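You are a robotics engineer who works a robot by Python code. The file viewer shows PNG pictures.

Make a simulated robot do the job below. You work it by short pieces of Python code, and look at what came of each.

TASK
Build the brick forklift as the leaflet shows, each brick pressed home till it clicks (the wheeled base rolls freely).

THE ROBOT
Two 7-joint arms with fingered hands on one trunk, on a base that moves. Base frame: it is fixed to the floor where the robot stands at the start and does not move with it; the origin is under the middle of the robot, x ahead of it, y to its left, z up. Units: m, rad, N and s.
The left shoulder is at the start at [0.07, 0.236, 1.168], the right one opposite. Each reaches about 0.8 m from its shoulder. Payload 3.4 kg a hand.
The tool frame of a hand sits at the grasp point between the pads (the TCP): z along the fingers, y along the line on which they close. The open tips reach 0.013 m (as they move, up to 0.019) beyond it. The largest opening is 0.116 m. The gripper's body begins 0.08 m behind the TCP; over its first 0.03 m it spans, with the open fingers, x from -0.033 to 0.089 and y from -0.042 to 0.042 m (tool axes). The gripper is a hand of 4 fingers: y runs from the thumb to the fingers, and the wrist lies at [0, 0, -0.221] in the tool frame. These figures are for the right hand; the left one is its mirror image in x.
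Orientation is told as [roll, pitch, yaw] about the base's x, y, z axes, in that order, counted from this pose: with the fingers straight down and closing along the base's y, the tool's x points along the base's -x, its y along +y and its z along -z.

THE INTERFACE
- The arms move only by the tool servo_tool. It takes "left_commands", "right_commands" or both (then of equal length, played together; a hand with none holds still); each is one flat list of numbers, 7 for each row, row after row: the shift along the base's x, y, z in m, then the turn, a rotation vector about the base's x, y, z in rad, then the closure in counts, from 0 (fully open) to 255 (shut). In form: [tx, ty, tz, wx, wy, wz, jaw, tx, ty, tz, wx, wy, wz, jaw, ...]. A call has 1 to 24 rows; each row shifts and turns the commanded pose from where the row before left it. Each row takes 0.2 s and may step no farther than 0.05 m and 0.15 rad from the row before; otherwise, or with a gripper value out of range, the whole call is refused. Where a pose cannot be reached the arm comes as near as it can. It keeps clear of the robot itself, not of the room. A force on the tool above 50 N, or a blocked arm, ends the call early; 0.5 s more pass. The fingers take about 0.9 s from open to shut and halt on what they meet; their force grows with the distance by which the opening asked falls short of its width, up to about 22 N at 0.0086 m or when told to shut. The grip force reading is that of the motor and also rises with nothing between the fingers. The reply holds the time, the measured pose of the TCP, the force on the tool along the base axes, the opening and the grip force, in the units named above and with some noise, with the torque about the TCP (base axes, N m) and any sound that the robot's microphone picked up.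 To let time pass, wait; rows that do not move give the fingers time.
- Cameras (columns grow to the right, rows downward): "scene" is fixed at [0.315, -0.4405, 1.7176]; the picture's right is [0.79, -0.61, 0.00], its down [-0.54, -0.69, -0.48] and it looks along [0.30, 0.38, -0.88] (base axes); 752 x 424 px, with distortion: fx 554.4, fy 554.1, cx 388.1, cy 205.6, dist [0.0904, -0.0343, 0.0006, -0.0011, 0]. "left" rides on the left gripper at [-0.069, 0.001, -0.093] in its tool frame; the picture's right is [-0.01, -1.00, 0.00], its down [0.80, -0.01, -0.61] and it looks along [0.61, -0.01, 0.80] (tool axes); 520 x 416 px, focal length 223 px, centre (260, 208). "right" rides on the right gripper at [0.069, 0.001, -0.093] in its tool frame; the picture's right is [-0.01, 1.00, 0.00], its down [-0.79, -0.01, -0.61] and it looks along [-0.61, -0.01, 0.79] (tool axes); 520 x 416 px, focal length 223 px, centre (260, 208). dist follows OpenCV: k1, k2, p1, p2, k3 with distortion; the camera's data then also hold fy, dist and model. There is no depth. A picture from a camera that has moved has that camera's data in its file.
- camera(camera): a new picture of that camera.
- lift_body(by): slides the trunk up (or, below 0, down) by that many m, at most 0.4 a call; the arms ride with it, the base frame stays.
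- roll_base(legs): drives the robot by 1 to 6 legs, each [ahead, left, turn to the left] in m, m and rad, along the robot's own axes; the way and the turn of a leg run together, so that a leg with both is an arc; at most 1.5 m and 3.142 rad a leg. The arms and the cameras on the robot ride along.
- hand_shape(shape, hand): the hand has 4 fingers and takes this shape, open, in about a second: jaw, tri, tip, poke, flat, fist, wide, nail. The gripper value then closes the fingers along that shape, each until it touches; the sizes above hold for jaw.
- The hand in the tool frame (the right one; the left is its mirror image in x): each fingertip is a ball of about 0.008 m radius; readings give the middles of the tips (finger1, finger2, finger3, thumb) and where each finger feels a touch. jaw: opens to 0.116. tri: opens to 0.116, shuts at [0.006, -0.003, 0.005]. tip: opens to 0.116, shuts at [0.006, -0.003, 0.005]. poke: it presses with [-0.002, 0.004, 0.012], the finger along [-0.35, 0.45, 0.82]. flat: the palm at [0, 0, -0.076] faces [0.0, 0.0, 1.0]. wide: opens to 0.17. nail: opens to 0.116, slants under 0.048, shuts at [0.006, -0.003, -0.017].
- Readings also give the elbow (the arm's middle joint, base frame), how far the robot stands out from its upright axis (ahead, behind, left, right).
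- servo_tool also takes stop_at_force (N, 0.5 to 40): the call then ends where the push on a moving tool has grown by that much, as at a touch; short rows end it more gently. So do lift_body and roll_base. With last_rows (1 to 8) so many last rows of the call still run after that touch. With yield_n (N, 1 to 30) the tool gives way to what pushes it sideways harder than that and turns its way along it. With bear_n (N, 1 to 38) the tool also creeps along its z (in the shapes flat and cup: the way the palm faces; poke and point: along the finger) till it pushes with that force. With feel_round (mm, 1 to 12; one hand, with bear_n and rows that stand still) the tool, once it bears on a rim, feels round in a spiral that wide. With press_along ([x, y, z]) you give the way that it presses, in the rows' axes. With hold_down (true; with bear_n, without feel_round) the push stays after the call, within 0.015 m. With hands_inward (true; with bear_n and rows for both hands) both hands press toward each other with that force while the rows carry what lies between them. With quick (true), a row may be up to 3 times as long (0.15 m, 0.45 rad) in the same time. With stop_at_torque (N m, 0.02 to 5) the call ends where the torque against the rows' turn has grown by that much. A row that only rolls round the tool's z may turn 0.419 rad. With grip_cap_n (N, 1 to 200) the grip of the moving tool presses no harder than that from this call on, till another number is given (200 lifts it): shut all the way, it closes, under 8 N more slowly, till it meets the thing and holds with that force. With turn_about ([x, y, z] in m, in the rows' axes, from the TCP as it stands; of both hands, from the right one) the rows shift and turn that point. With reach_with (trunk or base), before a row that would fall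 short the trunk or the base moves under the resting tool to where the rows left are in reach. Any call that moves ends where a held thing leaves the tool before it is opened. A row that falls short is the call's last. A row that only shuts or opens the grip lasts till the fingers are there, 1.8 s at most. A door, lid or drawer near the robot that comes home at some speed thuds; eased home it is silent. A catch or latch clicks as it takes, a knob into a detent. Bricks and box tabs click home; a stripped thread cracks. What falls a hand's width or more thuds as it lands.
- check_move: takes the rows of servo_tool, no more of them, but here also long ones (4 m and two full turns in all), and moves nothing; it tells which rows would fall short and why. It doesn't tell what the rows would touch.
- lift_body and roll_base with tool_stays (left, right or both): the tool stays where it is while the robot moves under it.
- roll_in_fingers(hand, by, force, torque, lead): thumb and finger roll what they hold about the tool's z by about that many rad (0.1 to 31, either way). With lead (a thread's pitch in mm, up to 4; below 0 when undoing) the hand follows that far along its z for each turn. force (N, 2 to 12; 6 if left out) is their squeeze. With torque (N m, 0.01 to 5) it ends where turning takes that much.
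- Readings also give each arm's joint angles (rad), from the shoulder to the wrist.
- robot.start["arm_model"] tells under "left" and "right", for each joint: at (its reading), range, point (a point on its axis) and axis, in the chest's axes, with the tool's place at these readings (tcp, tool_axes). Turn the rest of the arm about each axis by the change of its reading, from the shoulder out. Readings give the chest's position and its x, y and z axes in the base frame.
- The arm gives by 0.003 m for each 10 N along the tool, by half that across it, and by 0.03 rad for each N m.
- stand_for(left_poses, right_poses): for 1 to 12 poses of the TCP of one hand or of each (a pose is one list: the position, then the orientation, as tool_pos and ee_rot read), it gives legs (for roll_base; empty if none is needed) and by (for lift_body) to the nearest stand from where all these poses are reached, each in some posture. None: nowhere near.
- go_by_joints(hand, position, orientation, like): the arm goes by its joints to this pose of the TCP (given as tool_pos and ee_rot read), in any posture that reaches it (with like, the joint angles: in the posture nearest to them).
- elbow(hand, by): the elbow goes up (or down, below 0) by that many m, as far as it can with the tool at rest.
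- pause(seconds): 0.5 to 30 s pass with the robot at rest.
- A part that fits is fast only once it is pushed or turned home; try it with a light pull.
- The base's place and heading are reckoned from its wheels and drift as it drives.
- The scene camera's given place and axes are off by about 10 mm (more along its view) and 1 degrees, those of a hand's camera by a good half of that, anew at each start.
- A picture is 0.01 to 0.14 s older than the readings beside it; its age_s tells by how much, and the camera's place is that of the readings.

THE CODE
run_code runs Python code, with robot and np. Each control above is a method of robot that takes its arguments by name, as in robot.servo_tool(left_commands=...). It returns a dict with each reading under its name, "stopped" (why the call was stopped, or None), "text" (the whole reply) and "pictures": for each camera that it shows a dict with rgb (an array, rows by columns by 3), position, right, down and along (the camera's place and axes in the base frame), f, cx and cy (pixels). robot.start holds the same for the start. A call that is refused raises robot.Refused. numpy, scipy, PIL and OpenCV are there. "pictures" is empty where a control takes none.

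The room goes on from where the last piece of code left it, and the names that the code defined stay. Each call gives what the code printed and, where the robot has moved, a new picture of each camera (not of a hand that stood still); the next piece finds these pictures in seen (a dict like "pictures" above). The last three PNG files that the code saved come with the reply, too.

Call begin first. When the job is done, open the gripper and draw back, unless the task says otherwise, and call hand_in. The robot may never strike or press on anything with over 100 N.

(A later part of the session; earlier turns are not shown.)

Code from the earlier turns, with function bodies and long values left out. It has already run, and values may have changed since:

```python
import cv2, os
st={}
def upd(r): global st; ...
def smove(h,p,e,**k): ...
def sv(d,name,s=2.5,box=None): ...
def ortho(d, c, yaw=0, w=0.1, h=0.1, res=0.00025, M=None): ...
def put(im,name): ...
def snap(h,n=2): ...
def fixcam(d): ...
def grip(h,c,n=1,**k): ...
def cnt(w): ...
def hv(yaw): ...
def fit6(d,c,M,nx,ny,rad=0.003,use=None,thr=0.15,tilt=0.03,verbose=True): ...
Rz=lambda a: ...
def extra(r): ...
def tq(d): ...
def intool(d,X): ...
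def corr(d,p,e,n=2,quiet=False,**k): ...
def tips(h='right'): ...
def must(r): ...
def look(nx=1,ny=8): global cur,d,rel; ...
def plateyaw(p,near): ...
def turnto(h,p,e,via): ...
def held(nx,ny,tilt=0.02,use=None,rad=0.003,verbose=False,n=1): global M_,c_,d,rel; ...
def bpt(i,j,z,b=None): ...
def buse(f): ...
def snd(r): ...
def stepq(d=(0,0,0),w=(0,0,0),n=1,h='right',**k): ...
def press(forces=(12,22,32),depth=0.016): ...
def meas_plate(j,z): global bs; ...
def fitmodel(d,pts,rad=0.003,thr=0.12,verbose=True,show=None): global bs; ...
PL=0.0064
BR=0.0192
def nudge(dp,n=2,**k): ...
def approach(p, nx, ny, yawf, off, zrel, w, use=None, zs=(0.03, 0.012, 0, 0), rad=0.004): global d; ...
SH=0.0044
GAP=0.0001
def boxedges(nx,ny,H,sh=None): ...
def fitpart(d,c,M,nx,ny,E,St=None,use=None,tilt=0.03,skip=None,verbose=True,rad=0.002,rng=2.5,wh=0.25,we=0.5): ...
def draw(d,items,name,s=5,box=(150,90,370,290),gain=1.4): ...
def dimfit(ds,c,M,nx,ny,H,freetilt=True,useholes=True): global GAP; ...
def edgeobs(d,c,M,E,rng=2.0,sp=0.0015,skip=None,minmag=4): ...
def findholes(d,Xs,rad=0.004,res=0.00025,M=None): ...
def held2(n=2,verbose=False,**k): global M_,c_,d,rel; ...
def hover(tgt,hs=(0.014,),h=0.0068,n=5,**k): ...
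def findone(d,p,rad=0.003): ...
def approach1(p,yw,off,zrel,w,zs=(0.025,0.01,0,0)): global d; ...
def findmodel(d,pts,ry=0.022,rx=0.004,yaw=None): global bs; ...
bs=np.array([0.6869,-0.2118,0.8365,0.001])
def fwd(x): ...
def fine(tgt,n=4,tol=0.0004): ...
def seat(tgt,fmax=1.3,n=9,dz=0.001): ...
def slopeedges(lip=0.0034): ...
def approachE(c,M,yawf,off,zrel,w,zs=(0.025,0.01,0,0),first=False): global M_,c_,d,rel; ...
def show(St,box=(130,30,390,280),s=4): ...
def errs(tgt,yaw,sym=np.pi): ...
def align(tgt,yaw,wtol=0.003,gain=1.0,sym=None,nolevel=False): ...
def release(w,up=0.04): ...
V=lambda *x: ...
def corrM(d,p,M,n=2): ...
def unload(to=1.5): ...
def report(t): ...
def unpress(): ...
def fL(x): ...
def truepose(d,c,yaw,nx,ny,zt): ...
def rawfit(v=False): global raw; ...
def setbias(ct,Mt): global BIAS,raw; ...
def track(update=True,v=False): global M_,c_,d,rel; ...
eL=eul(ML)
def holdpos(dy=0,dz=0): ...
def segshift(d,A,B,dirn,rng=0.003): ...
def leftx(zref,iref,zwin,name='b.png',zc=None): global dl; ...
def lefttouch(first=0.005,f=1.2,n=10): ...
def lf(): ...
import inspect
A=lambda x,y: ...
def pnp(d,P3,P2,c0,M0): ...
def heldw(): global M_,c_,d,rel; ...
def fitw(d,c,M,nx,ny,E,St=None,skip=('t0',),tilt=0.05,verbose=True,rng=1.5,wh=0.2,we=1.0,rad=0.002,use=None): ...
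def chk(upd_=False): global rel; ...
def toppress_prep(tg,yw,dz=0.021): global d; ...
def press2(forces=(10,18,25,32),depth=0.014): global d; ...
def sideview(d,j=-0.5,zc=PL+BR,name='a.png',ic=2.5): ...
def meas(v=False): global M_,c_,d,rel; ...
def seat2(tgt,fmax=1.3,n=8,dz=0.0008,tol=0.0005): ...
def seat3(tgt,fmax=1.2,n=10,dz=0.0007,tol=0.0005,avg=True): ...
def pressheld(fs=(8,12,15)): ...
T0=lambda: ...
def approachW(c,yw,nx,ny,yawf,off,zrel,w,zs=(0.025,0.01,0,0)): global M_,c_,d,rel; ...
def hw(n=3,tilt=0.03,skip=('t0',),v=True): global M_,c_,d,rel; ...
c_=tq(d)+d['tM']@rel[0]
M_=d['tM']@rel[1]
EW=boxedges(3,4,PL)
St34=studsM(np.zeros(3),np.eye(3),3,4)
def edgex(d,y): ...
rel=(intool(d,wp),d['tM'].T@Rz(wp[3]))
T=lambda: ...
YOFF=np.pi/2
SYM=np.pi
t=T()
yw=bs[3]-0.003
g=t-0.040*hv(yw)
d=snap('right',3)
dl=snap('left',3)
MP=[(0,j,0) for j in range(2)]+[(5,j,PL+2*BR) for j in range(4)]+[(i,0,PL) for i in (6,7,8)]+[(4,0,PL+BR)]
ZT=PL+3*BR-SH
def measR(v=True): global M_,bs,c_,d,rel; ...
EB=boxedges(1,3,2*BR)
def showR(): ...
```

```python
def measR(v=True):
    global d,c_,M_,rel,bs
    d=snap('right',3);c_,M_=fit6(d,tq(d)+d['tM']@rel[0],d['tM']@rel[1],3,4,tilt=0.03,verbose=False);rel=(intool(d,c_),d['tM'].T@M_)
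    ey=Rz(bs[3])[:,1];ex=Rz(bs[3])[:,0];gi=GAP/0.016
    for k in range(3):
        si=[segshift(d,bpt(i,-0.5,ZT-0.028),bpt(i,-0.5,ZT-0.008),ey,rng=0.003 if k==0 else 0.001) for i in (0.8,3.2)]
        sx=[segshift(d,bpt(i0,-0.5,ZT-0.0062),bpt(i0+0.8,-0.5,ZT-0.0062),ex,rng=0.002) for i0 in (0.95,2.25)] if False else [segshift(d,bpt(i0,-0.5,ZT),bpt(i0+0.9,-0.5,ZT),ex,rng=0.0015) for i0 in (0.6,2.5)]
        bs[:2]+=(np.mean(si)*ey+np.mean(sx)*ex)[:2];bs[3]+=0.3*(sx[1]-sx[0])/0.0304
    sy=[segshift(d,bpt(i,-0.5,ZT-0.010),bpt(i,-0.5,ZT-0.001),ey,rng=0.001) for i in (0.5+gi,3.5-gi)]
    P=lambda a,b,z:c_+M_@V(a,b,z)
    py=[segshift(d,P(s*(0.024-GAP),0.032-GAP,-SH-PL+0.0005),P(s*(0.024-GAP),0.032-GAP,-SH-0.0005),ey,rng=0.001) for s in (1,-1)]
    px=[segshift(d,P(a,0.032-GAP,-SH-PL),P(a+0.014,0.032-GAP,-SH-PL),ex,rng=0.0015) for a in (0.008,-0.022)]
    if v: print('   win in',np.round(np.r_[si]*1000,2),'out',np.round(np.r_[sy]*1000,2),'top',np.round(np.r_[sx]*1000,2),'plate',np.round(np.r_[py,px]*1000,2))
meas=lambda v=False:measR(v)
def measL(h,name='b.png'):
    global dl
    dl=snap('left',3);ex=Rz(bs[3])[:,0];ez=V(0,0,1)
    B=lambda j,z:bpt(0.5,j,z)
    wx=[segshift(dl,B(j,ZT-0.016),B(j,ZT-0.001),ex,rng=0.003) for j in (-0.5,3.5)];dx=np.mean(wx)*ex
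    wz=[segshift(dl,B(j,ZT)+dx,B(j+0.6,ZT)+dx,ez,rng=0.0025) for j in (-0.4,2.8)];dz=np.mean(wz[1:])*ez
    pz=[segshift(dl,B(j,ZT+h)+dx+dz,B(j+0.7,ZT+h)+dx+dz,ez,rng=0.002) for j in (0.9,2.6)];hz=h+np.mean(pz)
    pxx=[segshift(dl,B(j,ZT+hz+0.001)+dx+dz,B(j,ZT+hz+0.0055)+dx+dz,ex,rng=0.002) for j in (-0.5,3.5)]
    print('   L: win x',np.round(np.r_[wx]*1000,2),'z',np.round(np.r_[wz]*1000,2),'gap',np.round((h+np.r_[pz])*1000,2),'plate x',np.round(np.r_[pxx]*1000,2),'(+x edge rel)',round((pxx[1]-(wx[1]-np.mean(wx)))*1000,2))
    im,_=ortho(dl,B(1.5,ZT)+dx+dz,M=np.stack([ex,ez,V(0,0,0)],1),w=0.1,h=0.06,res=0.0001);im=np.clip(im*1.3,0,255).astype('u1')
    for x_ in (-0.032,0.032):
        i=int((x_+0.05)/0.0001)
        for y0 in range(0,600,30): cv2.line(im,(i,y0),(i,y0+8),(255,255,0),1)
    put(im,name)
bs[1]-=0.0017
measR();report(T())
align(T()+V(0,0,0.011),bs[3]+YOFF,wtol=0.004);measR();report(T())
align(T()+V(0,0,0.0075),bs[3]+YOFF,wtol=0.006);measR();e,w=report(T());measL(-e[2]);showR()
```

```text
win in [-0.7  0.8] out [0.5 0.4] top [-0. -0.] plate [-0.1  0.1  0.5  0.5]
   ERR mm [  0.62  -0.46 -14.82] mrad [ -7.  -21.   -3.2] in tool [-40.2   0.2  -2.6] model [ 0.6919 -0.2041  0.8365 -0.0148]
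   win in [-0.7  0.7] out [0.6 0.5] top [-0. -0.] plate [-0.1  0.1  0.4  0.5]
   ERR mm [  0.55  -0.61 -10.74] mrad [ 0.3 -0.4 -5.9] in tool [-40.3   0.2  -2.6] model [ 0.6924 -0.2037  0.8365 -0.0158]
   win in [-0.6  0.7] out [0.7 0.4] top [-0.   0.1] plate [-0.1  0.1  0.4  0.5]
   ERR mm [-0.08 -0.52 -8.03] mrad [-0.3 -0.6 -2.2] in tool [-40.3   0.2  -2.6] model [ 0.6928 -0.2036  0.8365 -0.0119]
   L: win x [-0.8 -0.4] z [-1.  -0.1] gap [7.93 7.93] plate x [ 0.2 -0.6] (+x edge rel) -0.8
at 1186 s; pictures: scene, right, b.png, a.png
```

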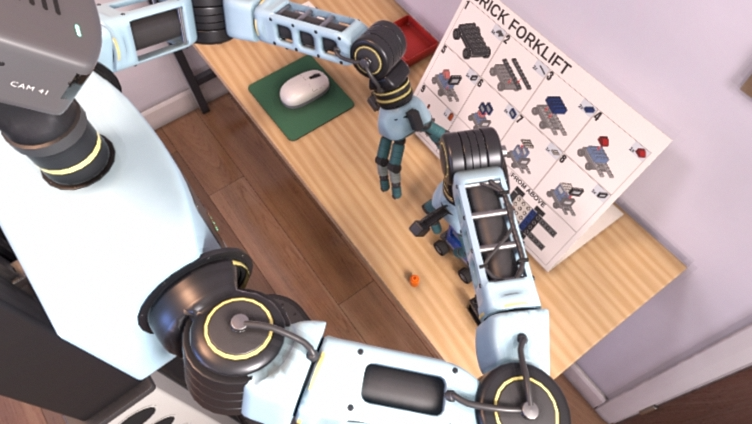

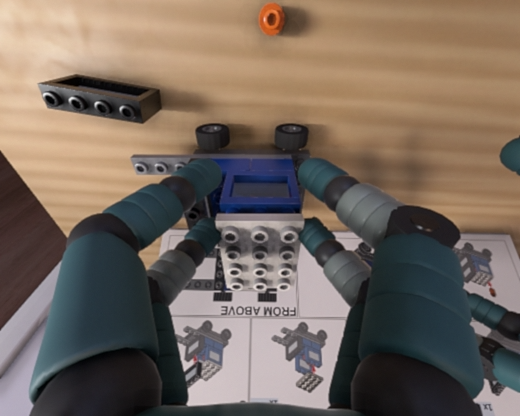

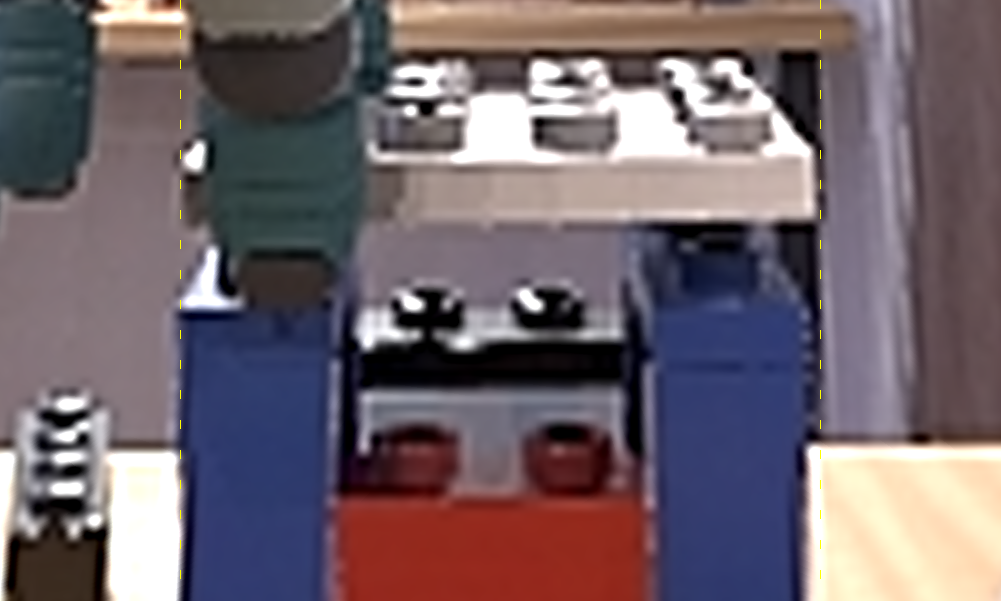

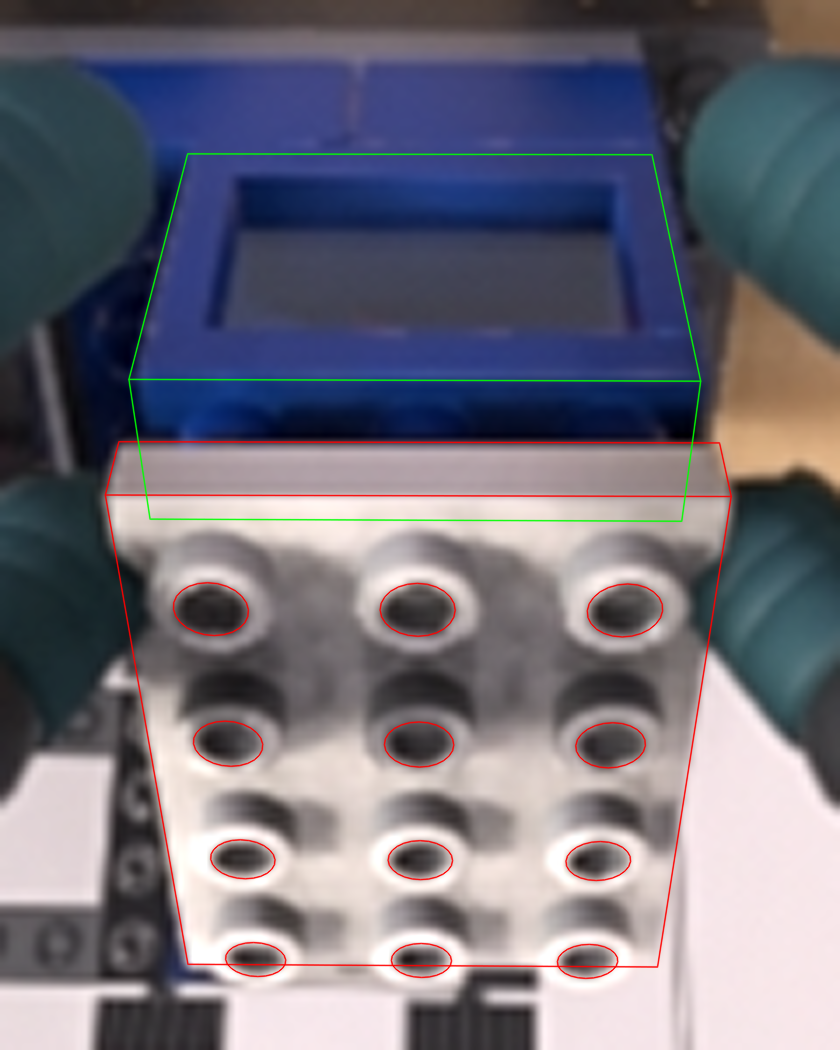

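```python
T=lambda:bpt(2,1.5,2*PL+3*BR)+V(-0.0005,0.00055,-0.0004)
measR(False);report(T())
def seat4(tgt,fmax=0.9,n=10,dz=0.0008,tol=0.0004):
    for k in range(n):
        e,w=errs(tgt(),bs[3]+YOFF,SYM)
        off=np.abs(e[:2]).max()>tol
        F=nudge([e[0]*0.7*off,e[1]*0.7*off,0 if (off and -0.0056<e[2]<-0.0042) else -dz],n=1);meas();e,w=report(tgt())
        if F[2]>fmax or e[2]>-0.0036: break
seat4(T)
e,w=errs(T(),bs[3]+YOFF,SYM);measR();measL(-e[2]);showR()
```

```text
ERR mm [-0.6   0.13 -8.43] mrad [-0.5 -0.7 -0.3] in tool [-40.3   0.2  -2.6] model [ 0.6928 -0.2035  0.8365 -0.0099]
F [0.23 0.19 0.16] M [0.01, -0.01, -0.01] [] []
   ERR mm [-0.79 -0.28 -7.73] mrad [ -0.9  -0.8 -13.3] in tool [-40.3   0.2  -2.6] model [ 0.6928 -0.204   0.8365 -0.0227]
F [ 0.06  0.08 -0.01] M [0.01, -0.02, 0.0] [] []
   ERR mm [ 0.57 -0.18 -7.58] mrad [ -0.9  -0.7 -16.2] in tool [-40.3   0.2  -2.6] model [ 0.693  -0.2044  0.8365 -0.0257]
F [-0.3   0.06 -0.16] M [0.03, -0.01, 0.01] [] []
   ERR mm [-0.71  0.65 -5.44] mrad [-0.8 -0.9 -6.2] in tool [-40.3   0.2  -2.6] model [ 0.6917 -0.2033  0.8365 -0.0158]
F [-0.27 -0.06  0.02] M [0.02, 0.02, 0.01] [] []
   ERR mm [ 0.38 -1.14 -5.61] mrad [ -0.6  -0.6 -12.9] in tool [-40.3   0.2  -2.5] model [ 0.6919 -0.204   0.8365 -0.0227]
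F [-0.28  0.3   0.24] M [-0.01, 0.0, -0.03] [] []
   ERR mm [-0.26  0.21 -4.54] mrad [ -0.7  -1.4 -12.9] in tool [-40.3   0.2  -2.6] model [ 0.6915 -0.204   0.8365 -0.0227]
F [-0.12  0.03  0.16] M [0.02, 0.01, 0.0] [] []
   ERR mm [-0.    0.34 -4.53] mrad [-0.6 -1.5 -3.9] in tool [-40.3   0.2  -2.6] model [ 0.6925 -0.2043  0.8365 -0.0139]
F [ 0.02  0.14 -0.02] M [-0.01, -0.01, -0.01] [] []
   ERR mm [-0.4   0.04 -3.52] mrad [ -0.6  -1.6 -12. ] in tool [-40.3   0.2  -2.6] model [ 0.6925 -0.2044  0.8365 -0.0218]
   win in [-0.8  0.8] out [1.  0.6] top [ 0.1 -0. ] plate [0.  0.1 0.4 0.5]
   L: win x [-1.  -0.3] z [-1.   2.5] gap [1.52 1.52] plate x [-0.3 -1.3] (+x edge rel) -1.65
at 1192 s; pictures: scene, right, b.png, a.png
```

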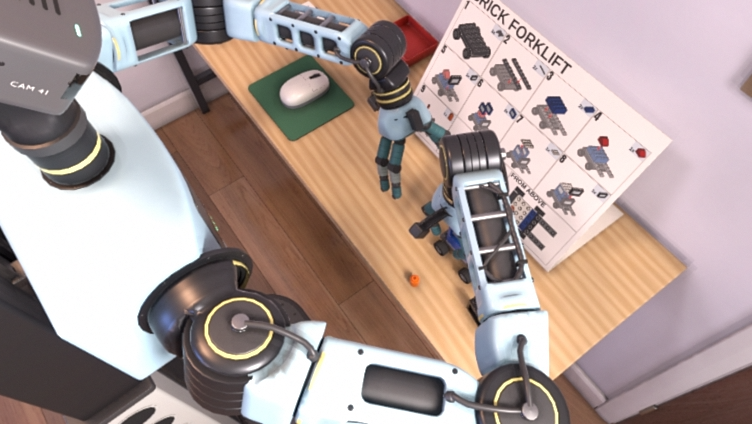

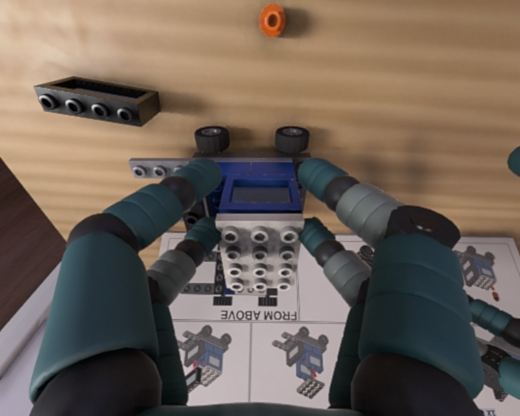

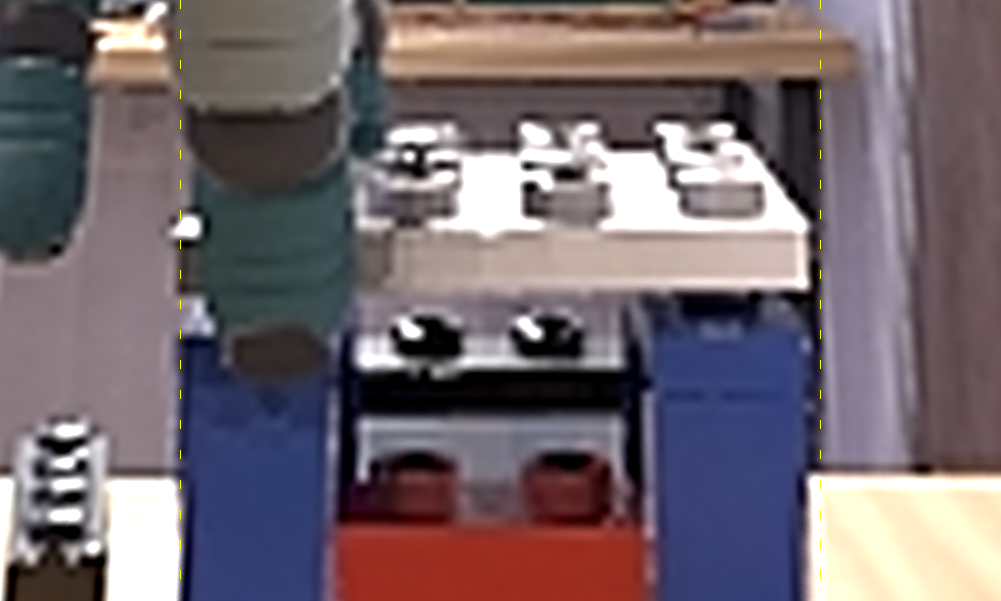

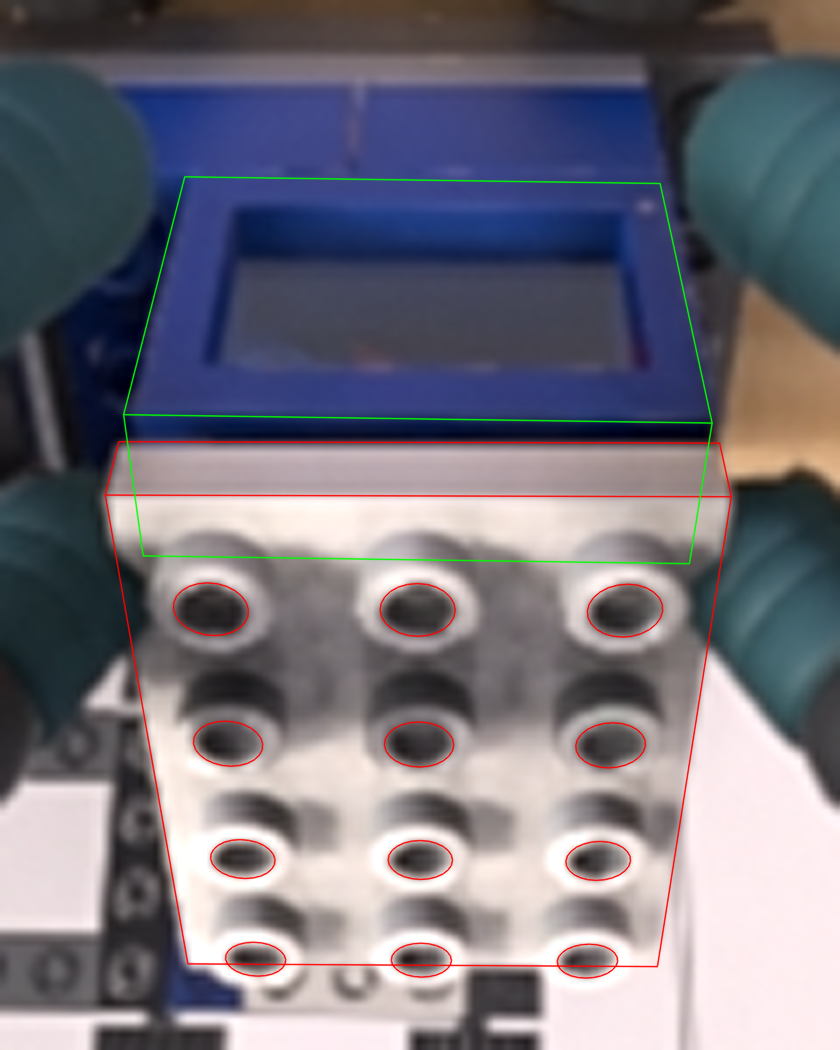

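```python
def yawR():
    ex=Rz(bs[3])[:,0];I=[(0.7,1.6),(1.6,2.3),(2.7,3.8),(6.9,7.6),(7.6,8.3)]
    out=[]
    for i0,i1 in I:
        z=PL-SH
        out.append(((i0+i1)/2,segshift(d,bpt(i0,-0.5,z),bpt(i1,-0.5,z),ex,rng=0.002)))
    out=np.array(out);k=np.polyfit(out[:,0]*0.016,out[:,1],1);print('   fork edge',(out[:,1]*1000).round(2),'yaw',bs[3]+k[0]);return bs[3]+k[0]
for k in range(2):
    measR(False);yy=yawR();b0=bs.copy()
    fitmodel(d,[(0,0,0),(7,0,PL),(8,0,PL),(5,1,PL+2*BR),(0,1,0)]);print('plate yaw',np.arctan2(M_[1,0],M_[0,0])-np.pi/2);bs=b0
```

```text
fork edge [-1.  -0.8 -0.5 -0.5 -0.3] yaw -0.020811000284994906
   model [ 0.6916 -0.2034  0.8356 -0.0157] n 4 / 5 rms 0.08
plate yaw -0.009865443419018405
   fork edge [-1.  -0.8 -0.5 -0.5 -0.3] yaw -0.020811000284994906
   model [ 0.6916 -0.2034  0.8356 -0.0153] n 4 / 5 rms 0.07
plate yaw -0.009817703893069796
at 1192 s; pictures: none, as the robot has not moved
```

```python
YM=-0.017
_src=inspect.getsource(measR).replace("bs[3]+=0.3*(sx[1]-sx[0])/0.0304","bs[3]=YM")
exec(_src)
bs[3]=YM;T=lambda:bpt(2,1.5,2*PL+3*BR)+V(-0.0003,0.00065,-0.0009)
measR(False);report(T())
align(T()+V(0,0,0.0062),bs[3]+YOFF,wtol=0.004);measR();report(T())
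seat4(T,n=10,dz=0.0007)
e,w=errs(T(),bs[3]+YOFF,SYM);measR();measL(0.004);showR();yawR()
```

```text
ERR mm [-0.18  0.24 -4.02] mrad [-0.6 -1.6 -7.2] in tool [-40.3   0.2  -2.6] model [ 0.6926 -0.2043  0.8365 -0.017 ]
   win in [-0.6  0.5] out [0.6 0.4] top [-0.  -0.1] plate [-0.1  0.1  0.4  0.5]
   ERR mm [ 1.    0.15 -7.01] mrad [-2.7 -2.   3.7] in tool [-40.3   0.2  -2.6] model [ 0.6929 -0.204   0.8365 -0.017 ]
F [ 0.   -0.05 -0.26] M [0.0, 0.04, 0.02] [] []
   ERR mm [ 0.52  0.21 -5.81] mrad [-2.7 -2.2  3.7] in tool [-40.2   0.2  -2.6] model [ 0.6923 -0.2038  0.8365 -0.017 ]
F [ 0.43 -0.24 -0.17] M [0.0, -0.01, 0.02] [] []
   ERR mm [ 0.57  0.15 -5.51] mrad [-2.6 -2.2  3.6] in tool [-40.2   0.2  -2.6] model [ 0.6931 -0.2038  0.8365 -0.017 ]
F [-0.33 -0.28 -0.25] M [0.01, 0.0, 0.0] [] []
   ERR mm [ 0.09  0.15 -5.79] mrad [-2.7 -2.   3.8] in tool [-40.3   0.2  -2.6] model [ 0.6929 -0.2038  0.8365 -0.017 ]
F [-0.63  0.1   0.57] M [0.01, -0.03, -0.03] [] []
   ERR mm [-0.51  0.09 -4.83] mrad [ -4.3 -15.1   3.9] in tool [-40.2   0.2  -2.5] model [ 0.693  -0.2034  0.8365 -0.017 ]
F [-0.53 -0.03  0.75] M [0.01, -0.03, 0.01] [] []
   ERR mm [-0.6   0.1  -4.78] mrad [ -4.1 -14.8   4. ] in tool [-40.3   0.2  -2.5] model [ 0.693  -0.2035  0.8365 -0.017 ]
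F [0.86 0.39 1.39] M [-0.01, -0.02, 0.0] [] []
   ERR mm [-0.59  0.11 -4.94] mrad [ -5.9 -15.2   5.4] in tool [-40.3   0.2  -2.7] model [ 0.692  -0.2041  0.8365 -0.017 ]
   win in [-0.6  0.6] out [0.6 0.3] top [ 0.1 -0.1] plate [-0.1  0.1  0.2  0.3]
   L: win x [-0.2  0.3] z [-1.   2.5] gap [5.9 2.4] plate x [ 1.  -0.4] (+x edge rel) -0.65
   fork edge [-0.8 -1.6 -1.  -1.4 -1.5] yaw -0.02058420615990874
at 1199 s; pictures: scene, b.png, a.png
```

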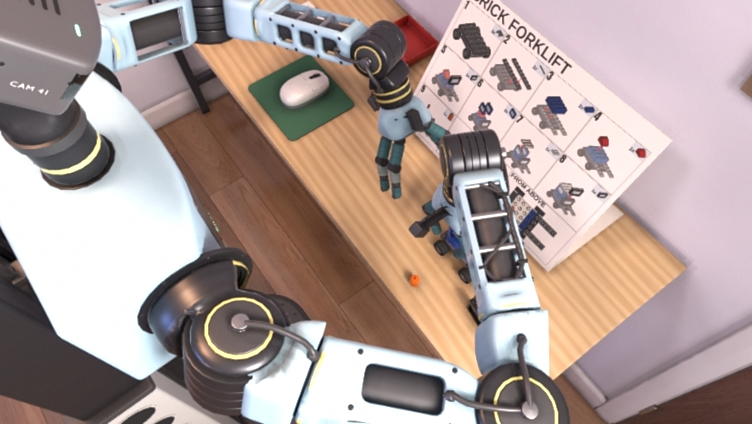

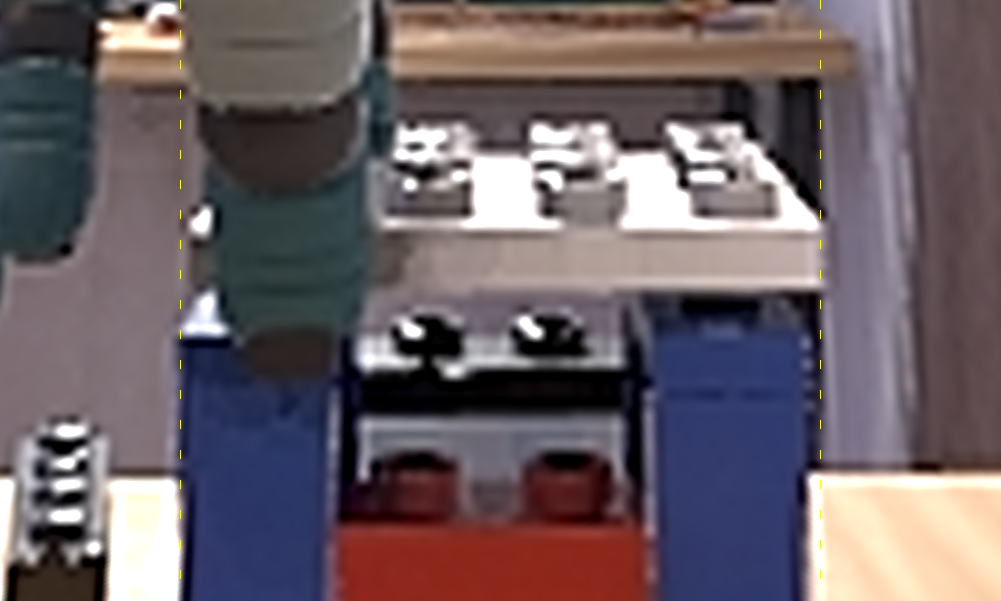

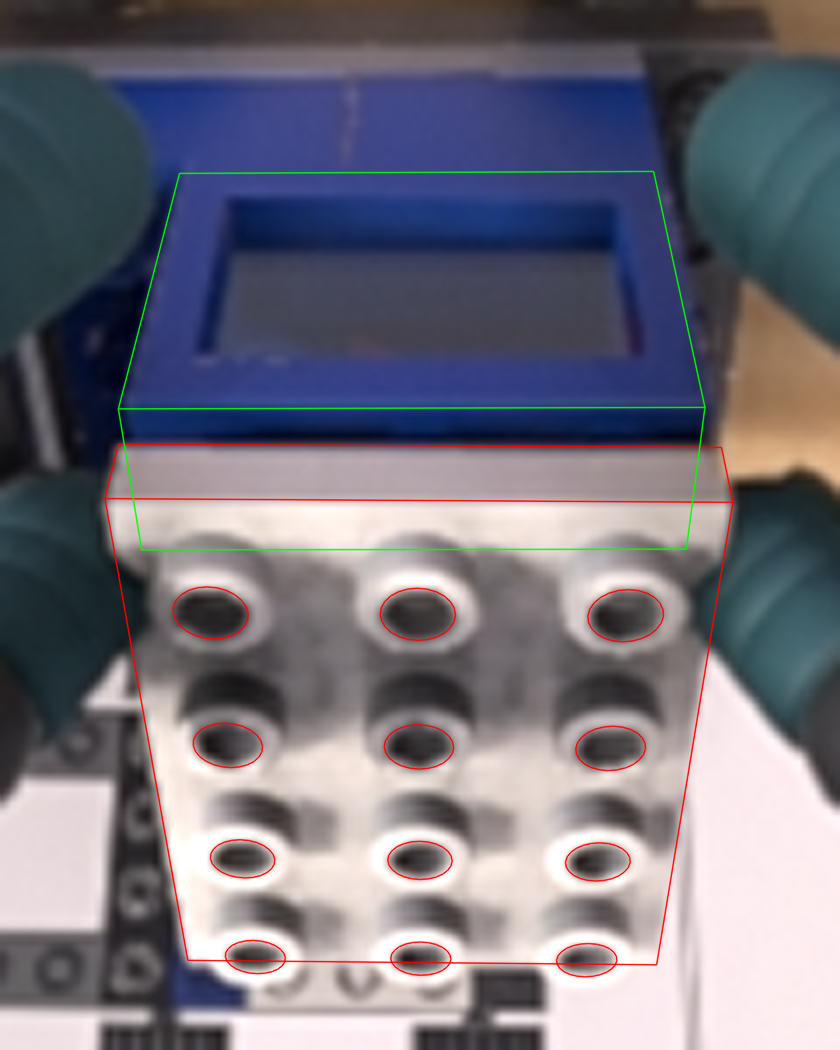

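```python
def measL(h=0.0045,name=None):
    global dl
    dl=snap('left',3);ex=Rz(bs[3])[:,0];ez=V(0,0,1)
    B=lambda j,z:bpt(0.5,j,z);zr=PL+BR-SH
    rx=[segshift(dl,B(j,zr+0.002),B(j,zr+0.016),ex,rng=0.003) for j in (0.5,2.5)];dx=np.mean(rx)*ex
    rz=segshift(dl,B(0.7,zr)+dx,B(2.3,zr)+dx,ez,rng=0.003);dz=rz*ez
    pz=[segshift(dl,B(j,ZT+h+PL/2-0.003)+dx+dz,B(j+0.5,ZT+h+PL/2-0.003)+dx+dz,ez,rng=0.0025) for j in (1.9,2.9)];hz=h+PL/2-0.003+pz[1]
    px=segshift(dl,B(3.5,ZT+hz+0.001)+dx+dz,B(3.5,ZT+hz+0.0055)+dx+dz,ex,rng=0.0025)
    xe=px+0.0004
    print('   L: red',np.round(np.r_[rx,rz]*1000,2),'gap',np.round((h+PL/2-0.003+np.r_[pz])*1000,2),'x err',round(xe*1000,2))
    if name:
        im,_=ortho(dl,B(1.5,ZT)+dx+dz,M=np.stack([ex,ez,V(0,0,0)],1),w=0.1,h=0.06,res=0.0001);im=np.clip(im*1.3,0,255).astype('u1')
        for x_ in (-0.0316,0.0316):
            i=int((x_+0.05)/0.0001)
            for y0 in range(0,600,30): cv2.line(im,(i,y0),(i,y0+8),(255,255,0),1)
        put(im,name)
    return xe,hz
xe,hz=measL()
nudge([0,0,0.0008],n=1)
for k in range(8):
    measR(False);e,w=report(T());xe,hz=measL()
    if abs(xe)<0.00035 and abs(e[1])<0.0004: break
    nudge([-xe*0.7,e[1]*0.7,0],n=1)
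measL(name='b.png');showR()
```

```text
L: red [-0.7 -0.3 -0.4] gap [4.1 4.1] x err 1.0
F [0.35 0.06 0.29] M [-0.03, 0.01, -0.01] [] []
   ERR mm [-0.31  0.1  -5.24] mrad [-4.3 -8.7  3.5] in tool [-40.1   0.2  -2.6] model [ 0.6924 -0.2042  0.8365 -0.017 ]
   L: red [-1.1 -0.6 -0.4] gap [4.2 4.2] x err 1.6
F [-0.14 -0.21 -0.11] M [0.0, -0.02, 0.01] [] []
   ERR mm [ 3.64 -0.48 -4.88] mrad [-3.  -2.6  3.9] in tool [-40.3   0.2  -2.6] model [ 0.6947 -0.2042  0.8365 -0.017 ]
   L: red [-2.4 -2.9 -0.4] gap [4.3 4.4] x err -0.9
F [-0.47 -0.37  0.38] M [-0.02, 0.0, -0.04] [] []
   ERR mm [ 3.68  0.09 -4.74] mrad [ -4.4 -10.    2.9] in tool [-40.2   0.2  -2.6] model [ 0.6955 -0.2041  0.8365 -0.017 ]
   L: red [-3.  -3.  -0.3] gap [4.  4.1] x err -0.4
F [ 0.05  0.13 -0.17] M [0.02, 0.01, -0.01] [] []
   ERR mm [ 3.75  0.09 -4.75] mrad [ -4.4 -10.4   2.9] in tool [-40.1   0.2  -2.6] model [ 0.6956 -0.2041  0.8365 -0.017 ]
   L: red [-3.  -3.  -0.3] gap [4. 4.] x err -0.5
F [-0.12  0.2   0.37] M [0.0, -0.01, -0.01] [] []
   ERR mm [ 3.68  0.1  -4.73] mrad [ -3.9 -10.3   3.1] in tool [-40.2   0.2  -2.6] model [ 0.6955 -0.2041  0.8365 -0.017 ]
   L: red [-3.  -3.  -0.3] gap [4. 4.] x err -0.4
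F [-0.34 -0.04 -0.08] M [0.01, 0.0, 0.0] [] []
   ERR mm [ 3.56 -0.46 -4.8 ] mrad [-3.  -3.   4.2] in tool [-40.3   0.2  -2.5] model [ 0.6963 -0.2042  0.8365 -0.017 ]
   L: red [-3.  -3.  -0.4] gap [4.2 4.2] x err -0.2
F [0.49 0.09 1.11] M [0.01, -0.07, 0.0] [] []
   ERR mm [ 3.46 -0.3  -4.51] mrad [ -5.3 -14.7   4.8] in tool [-40.3   0.2  -2.6] model [ 0.6961 -0.2038  0.8365 -0.017 ]
   L: red [-3.  -3.  -0.3] gap [4.1 4.1] x err -0.9
F [-0.24  0.14  0.64] M [0.04, 0.01, -0.01] [] []
   ERR mm [ 3.53 -0.37 -4.76] mrad [-3.2 -3.5  3.7] in tool [-40.3   0.2  -2.5] model [ 0.6965 -0.2039  0.8365 -0.017 ]
   L: red [-3.  -3.  -0.3] gap [4.2 4.2] x err -1.1
F [-0.2   0.15 -0.16] M [0.02, 0.01, 0.01] [] []
   L: red [-3.  -3.  -0.3] gap [4.2 4.9] x err 0.6
at 1207 s; pictures: scene, b.png, a.png
```

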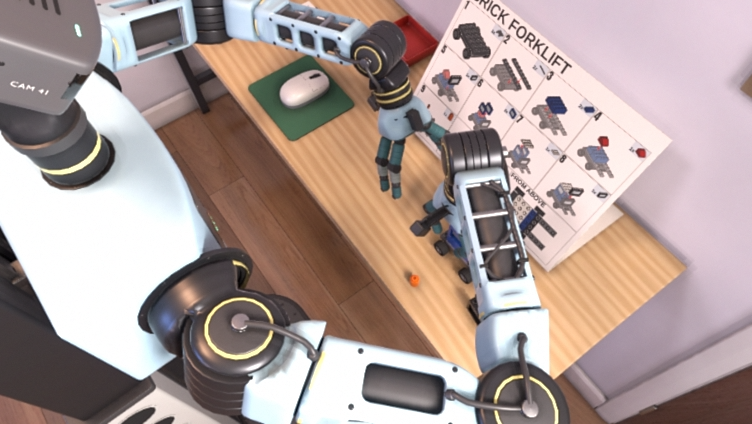

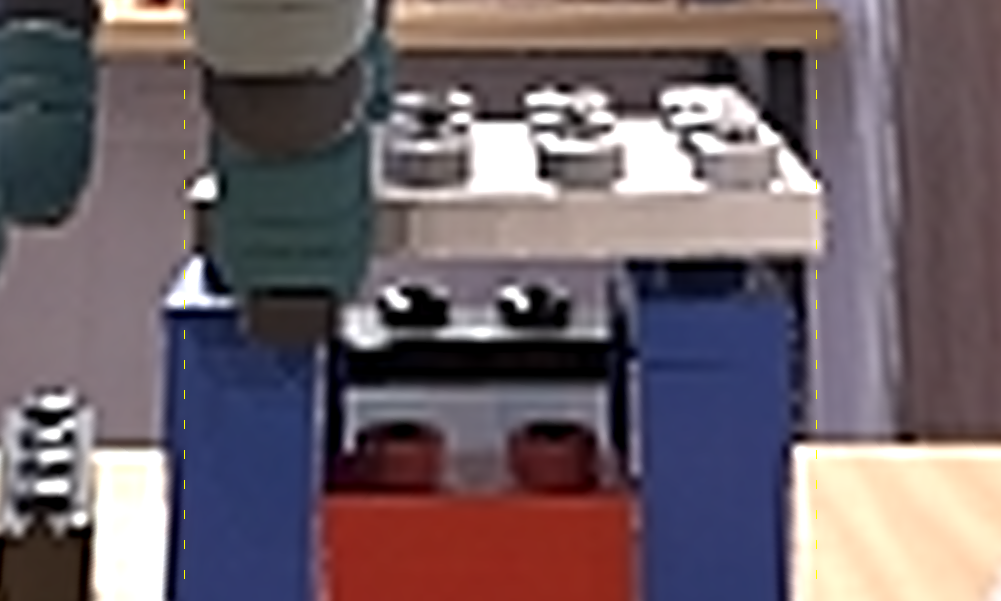

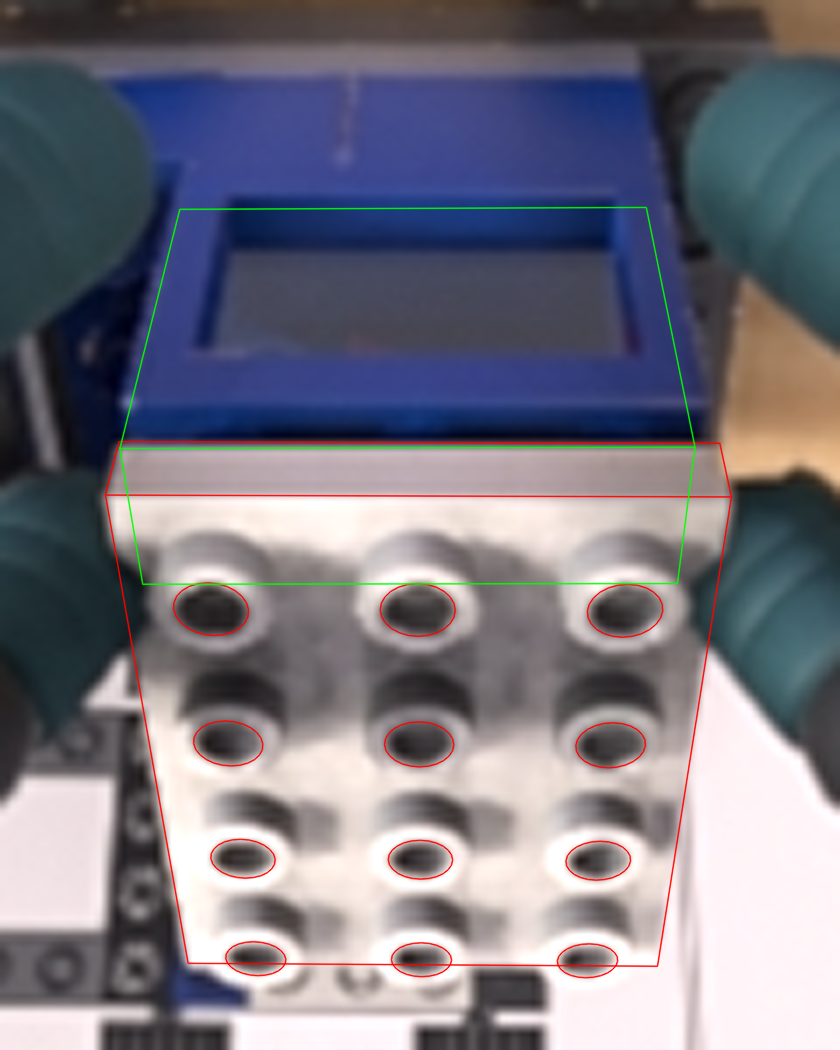

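```python
_src2=_src.replace("bs[:2]+=(np.mean(si)*ey+np.mean(sx)*ex)[:2]","bs[:2]+=(np.mean(si)*ey)[:2];bs[0]=0.6920")
exec(_src2);bs[0]=0.692
nudge([-0.001,0,0.001],n=1)
for k in range(8):
    measR(False);e,w=report(T());xe,hz=measL(0.005)
    if abs(xe)<0.00035 and abs(e[1])<0.0004: break
    nudge([-xe*0.7,e[1]*0.7,(0.0052-hz)*0.5],n=1)
measL(0.005,name='b.png');showR()
```

```text
F [-0.15 -0.01 -0.1 ] M [-0.01, -0.02, 0.0] [] []
   ERR mm [-1.5  -0.07 -5.6 ] mrad [-4.  -1.3  3.8] in tool [-40.3   0.2  -2.5] model [ 0.692  -0.204   0.8365 -0.017 ]
   L: red [-0.7 -0.3 -0.4] gap [5.2 5.1] x err 1.6
F [-0.08 -0.22  0.  ] M [0.01, 0.0, -0.02] [] []
   ERR mm [-0.29  0.08 -5.96] mrad [-4.1 -1.4  3.7] in tool [-40.3   0.2  -2.5] model [ 0.692  -0.2049  0.8365 -0.017 ]
   L: red [-0.8 -0.2 -0.7] gap [5.3 5.3] x err -0.0
   L: red [-0.8 -0.2 -0.7] gap [5.3 5.3] x err -0.0
at 1209 s; pictures: scene, b.png, a.png
```

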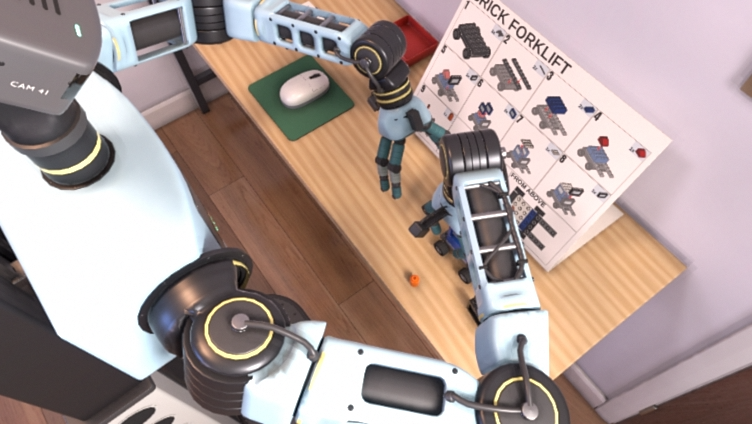

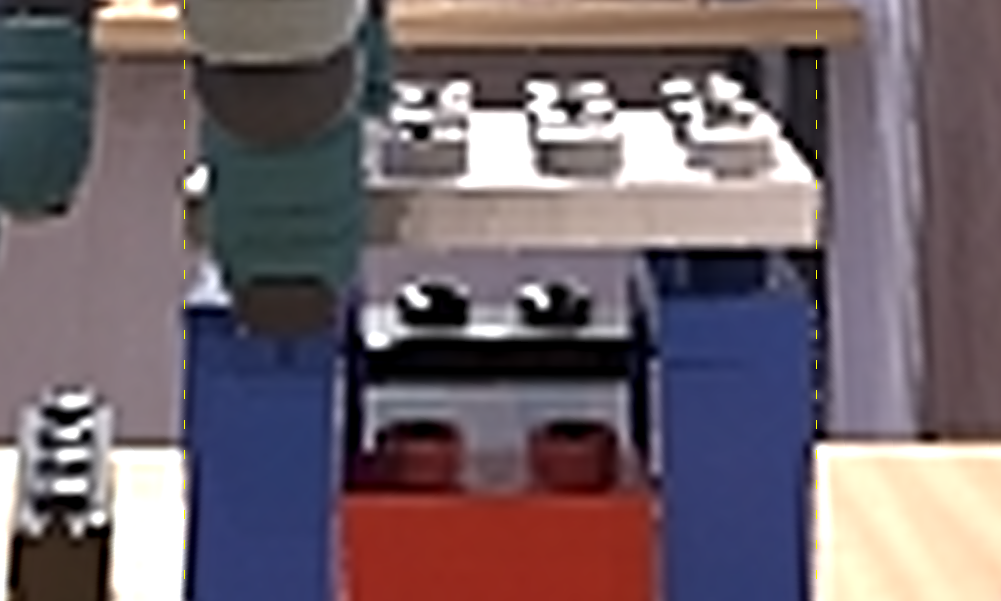

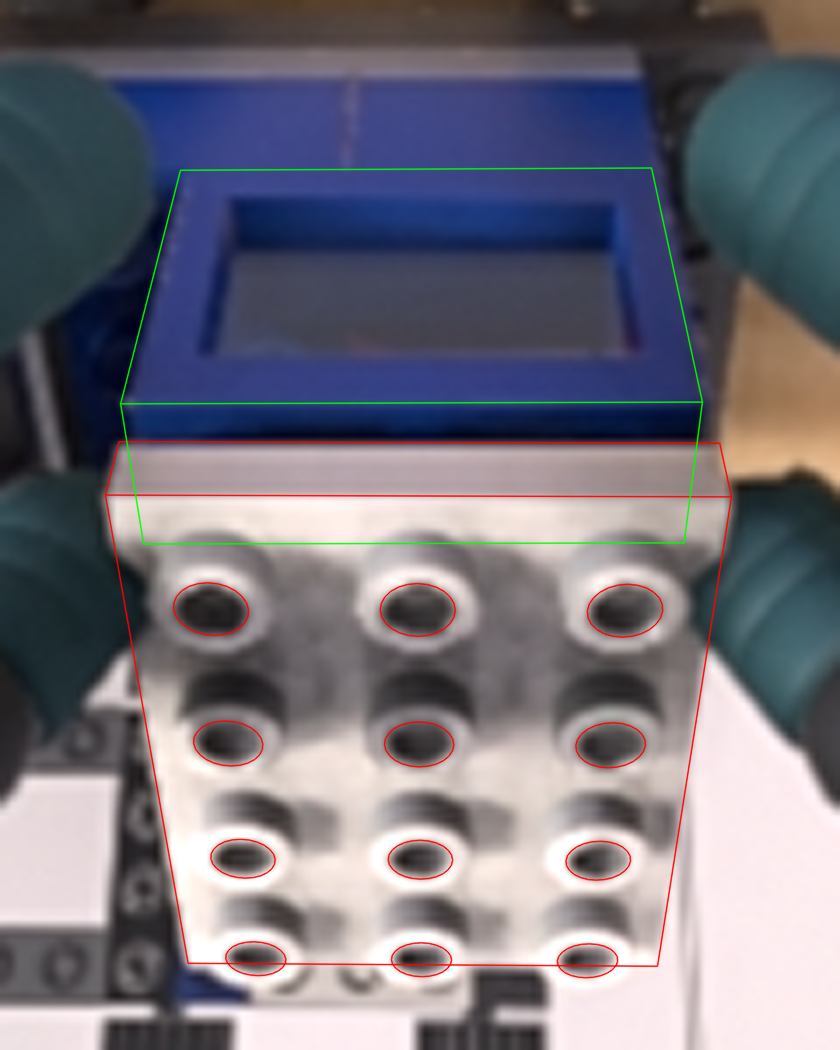

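```python
hz=0.0053
for k in range(8):
    dx=-xe*0.7 if abs(xe)>0.00035 else 0;dy=e[1]*0.7 if abs(e[1])>0.0004 else 0
    F=nudge([dx,dy,-0.0008 if (dx==0 and dy==0) or hz<0.0039 else 0],n=1)
    measR(False);e,w=report(T());xe,hz=measL(min(max(hz,0.003),0.005))
    if F[2]>1.8: break
measL(hz,name='b.png');showR()
```

```text
F [0.03 0.14 0.  ] M [-0.01, 0.01, 0.0] [] []
   ERR mm [-0.25  0.13 -5.5 ] mrad [-4.  -1.5  3.8] in tool [-40.3   0.2  -2.5] model [ 0.692  -0.2043  0.8365 -0.017 ]
   L: red [-0.7 -0.3 -0.5] gap [4.3 5. ] x err 0.6
F [-0.18  0.22 -0.19] M [0.0, 0.01, 0.0] [] []
   ERR mm [ 0.22 -0.52 -5.61] mrad [-3.9 -1.4  3.8] in tool [-40.3   0.2  -2.5] model [ 0.692  -0.2038  0.8365 -0.017 ]
   L: red [-0.7 -0.3 -0.3] gap [5.1 5.1] x err -0.4
F [-0.13 -0.09 -0.29] M [0.02, 0.0, 0.03] [] []
   ERR mm [-0.37  0.83 -4.59] mrad [-3.9 -1.7  3.6] in tool [-40.3   0.2  -2.5] model [ 0.692  -0.2044  0.8365 -0.017 ]
   L: red [-0.7 -0.3 -0.5] gap [4.3 4.3] x err -0.1
F [-0.5   0.05  0.17] M [0.02, -0.03, -0.02] [] []
   ERR mm [-0.07  0.24 -5.28] mrad [-3.9 -1.5  3.7] in tool [-40.3   0.2  -2.5] model [ 0.692  -0.2046  0.8365 -0.017 ]
   L: red [-0.7 -0.3 -0.6] gap [4.4 5.1] x err -0.3
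F [-0.34  0.19 -0.03] M [0.0, 0.0, -0.01] [] []
   ERR mm [ 0.44  0.11 -4.06] mrad [-4.7 -8.6  0.2] in tool [-40.2   0.2  -2.5] model [ 0.692  -0.2047  0.8365 -0.017 ]
   L: red [-0.7 -0.2 -0.6] gap [3.5 4.2] x err -0.3
F [-0.76 -0.17  0.56] M [0.0, 0.0, -0.02] [] []
   ERR mm [-0.55  0.18 -3.81] mrad [-3.5 -1.1  1.2] in tool [-40.3   0.2  -2.7] model [ 0.692  -0.205   0.8365 -0.017 ]
   L: red [-0.8 -0.3 -0.7] gap [3.4 4.1] x err -0.2
F [-0.84 -0.48  3.4 ] M [-0.03, -0.09, -0.01] [] []
   ERR mm [ 0.25  0.21 -4.33] mrad [-3.  -2.8  4.3] in tool [-40.    0.2  -3.1] model [ 0.692  -0.2054  0.8365 -0.017 ]
   L: red [-0.9 -0.3 -0.9] gap [3.5 3.7] x err -0.2
   L: red [-0.9 -0.3 -0.9] gap [3.5 3.7] x err -0.2
at 1216 s; pictures: scene, b.png, a.png
```

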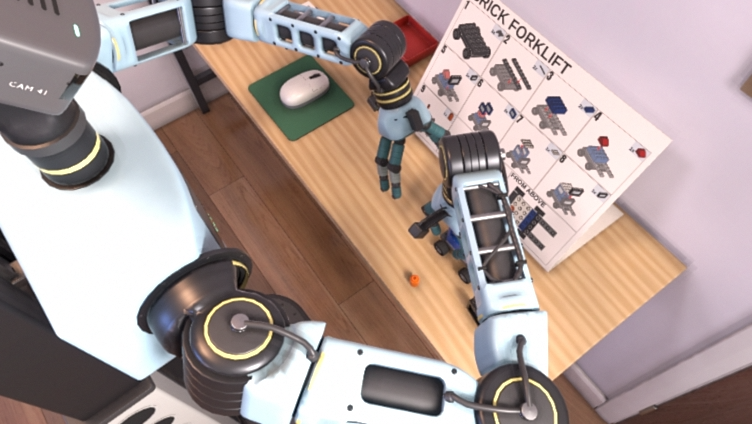

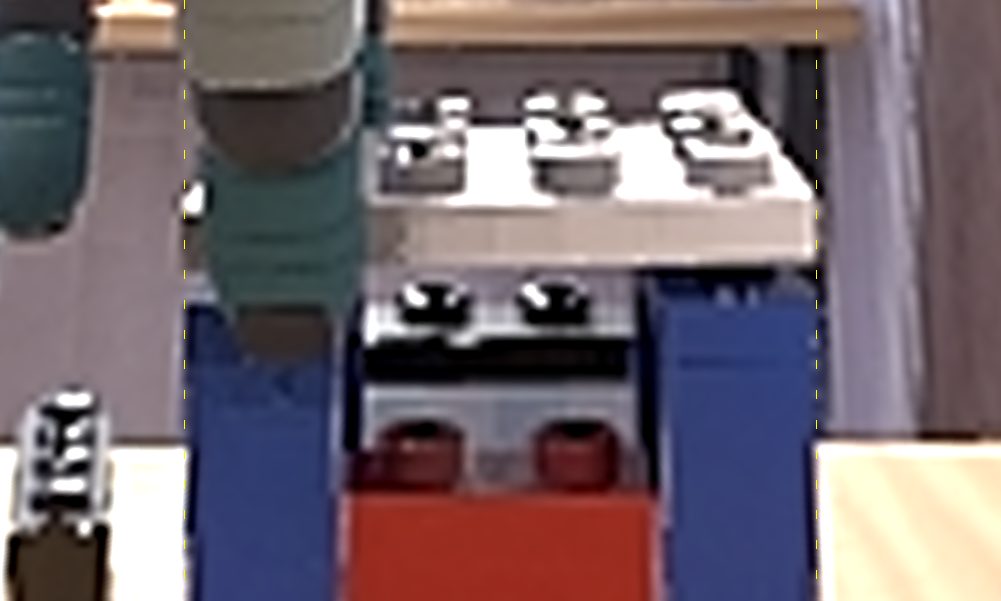

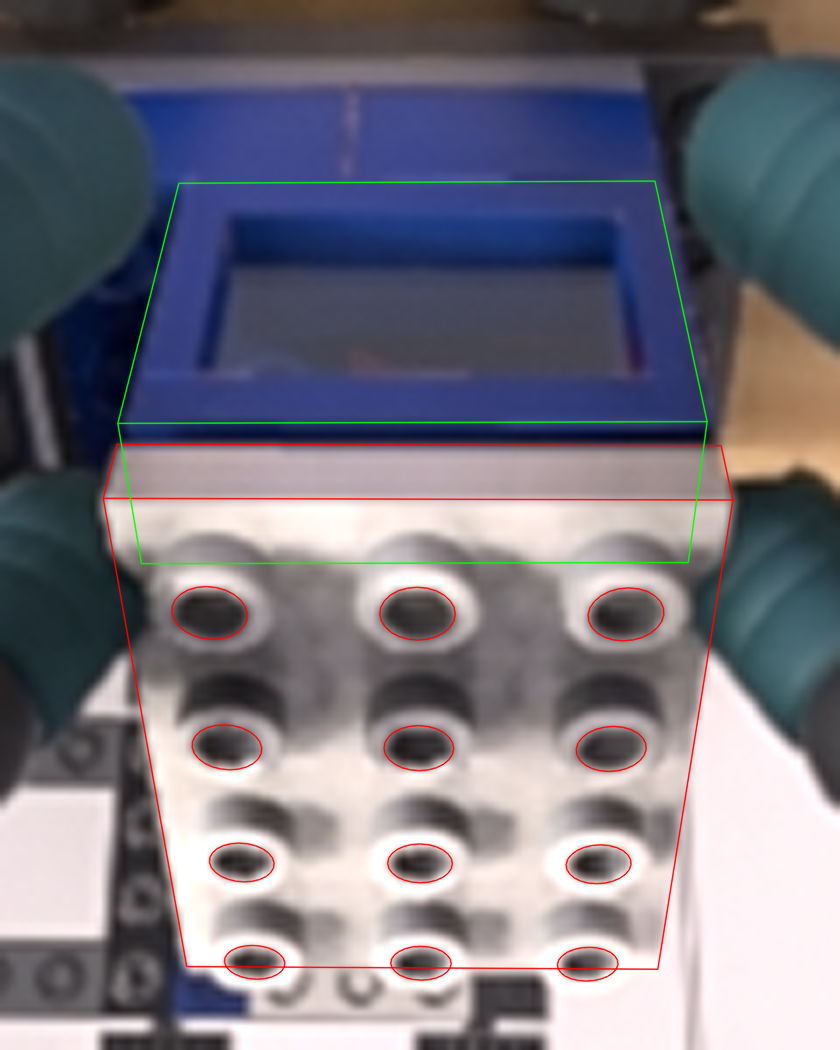

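```python
unload(1.2)
grip('right',cnt(0.044),2);grip('right',cnt(0.05),2);grip('right',cnt(0.057),2)
upd(robot.pause(seconds=0.5))
measR();e,w=report(T());measL(0.0038,name='b.png');showR()
```

```text
F [-1.12, 0.11, 0.37]
   win in [ 1. -1.] out [1. 1.] top [1.5 1.5] plate [-0.1  0.1  0.5  0.6]
   ERR mm [ 0.38 -1.61 -3.69] mrad [-1.   1.9  1. ] in tool [-39.4   0.3  -2.7] model [ 0.692  -0.2061  0.8365 -0.017 ]
   L: red [-1.8 -1.2 -1.2] gap [3.6 3.9] x err 1.0
at 1223 s; pictures: scene, right, b.png, a.png
```

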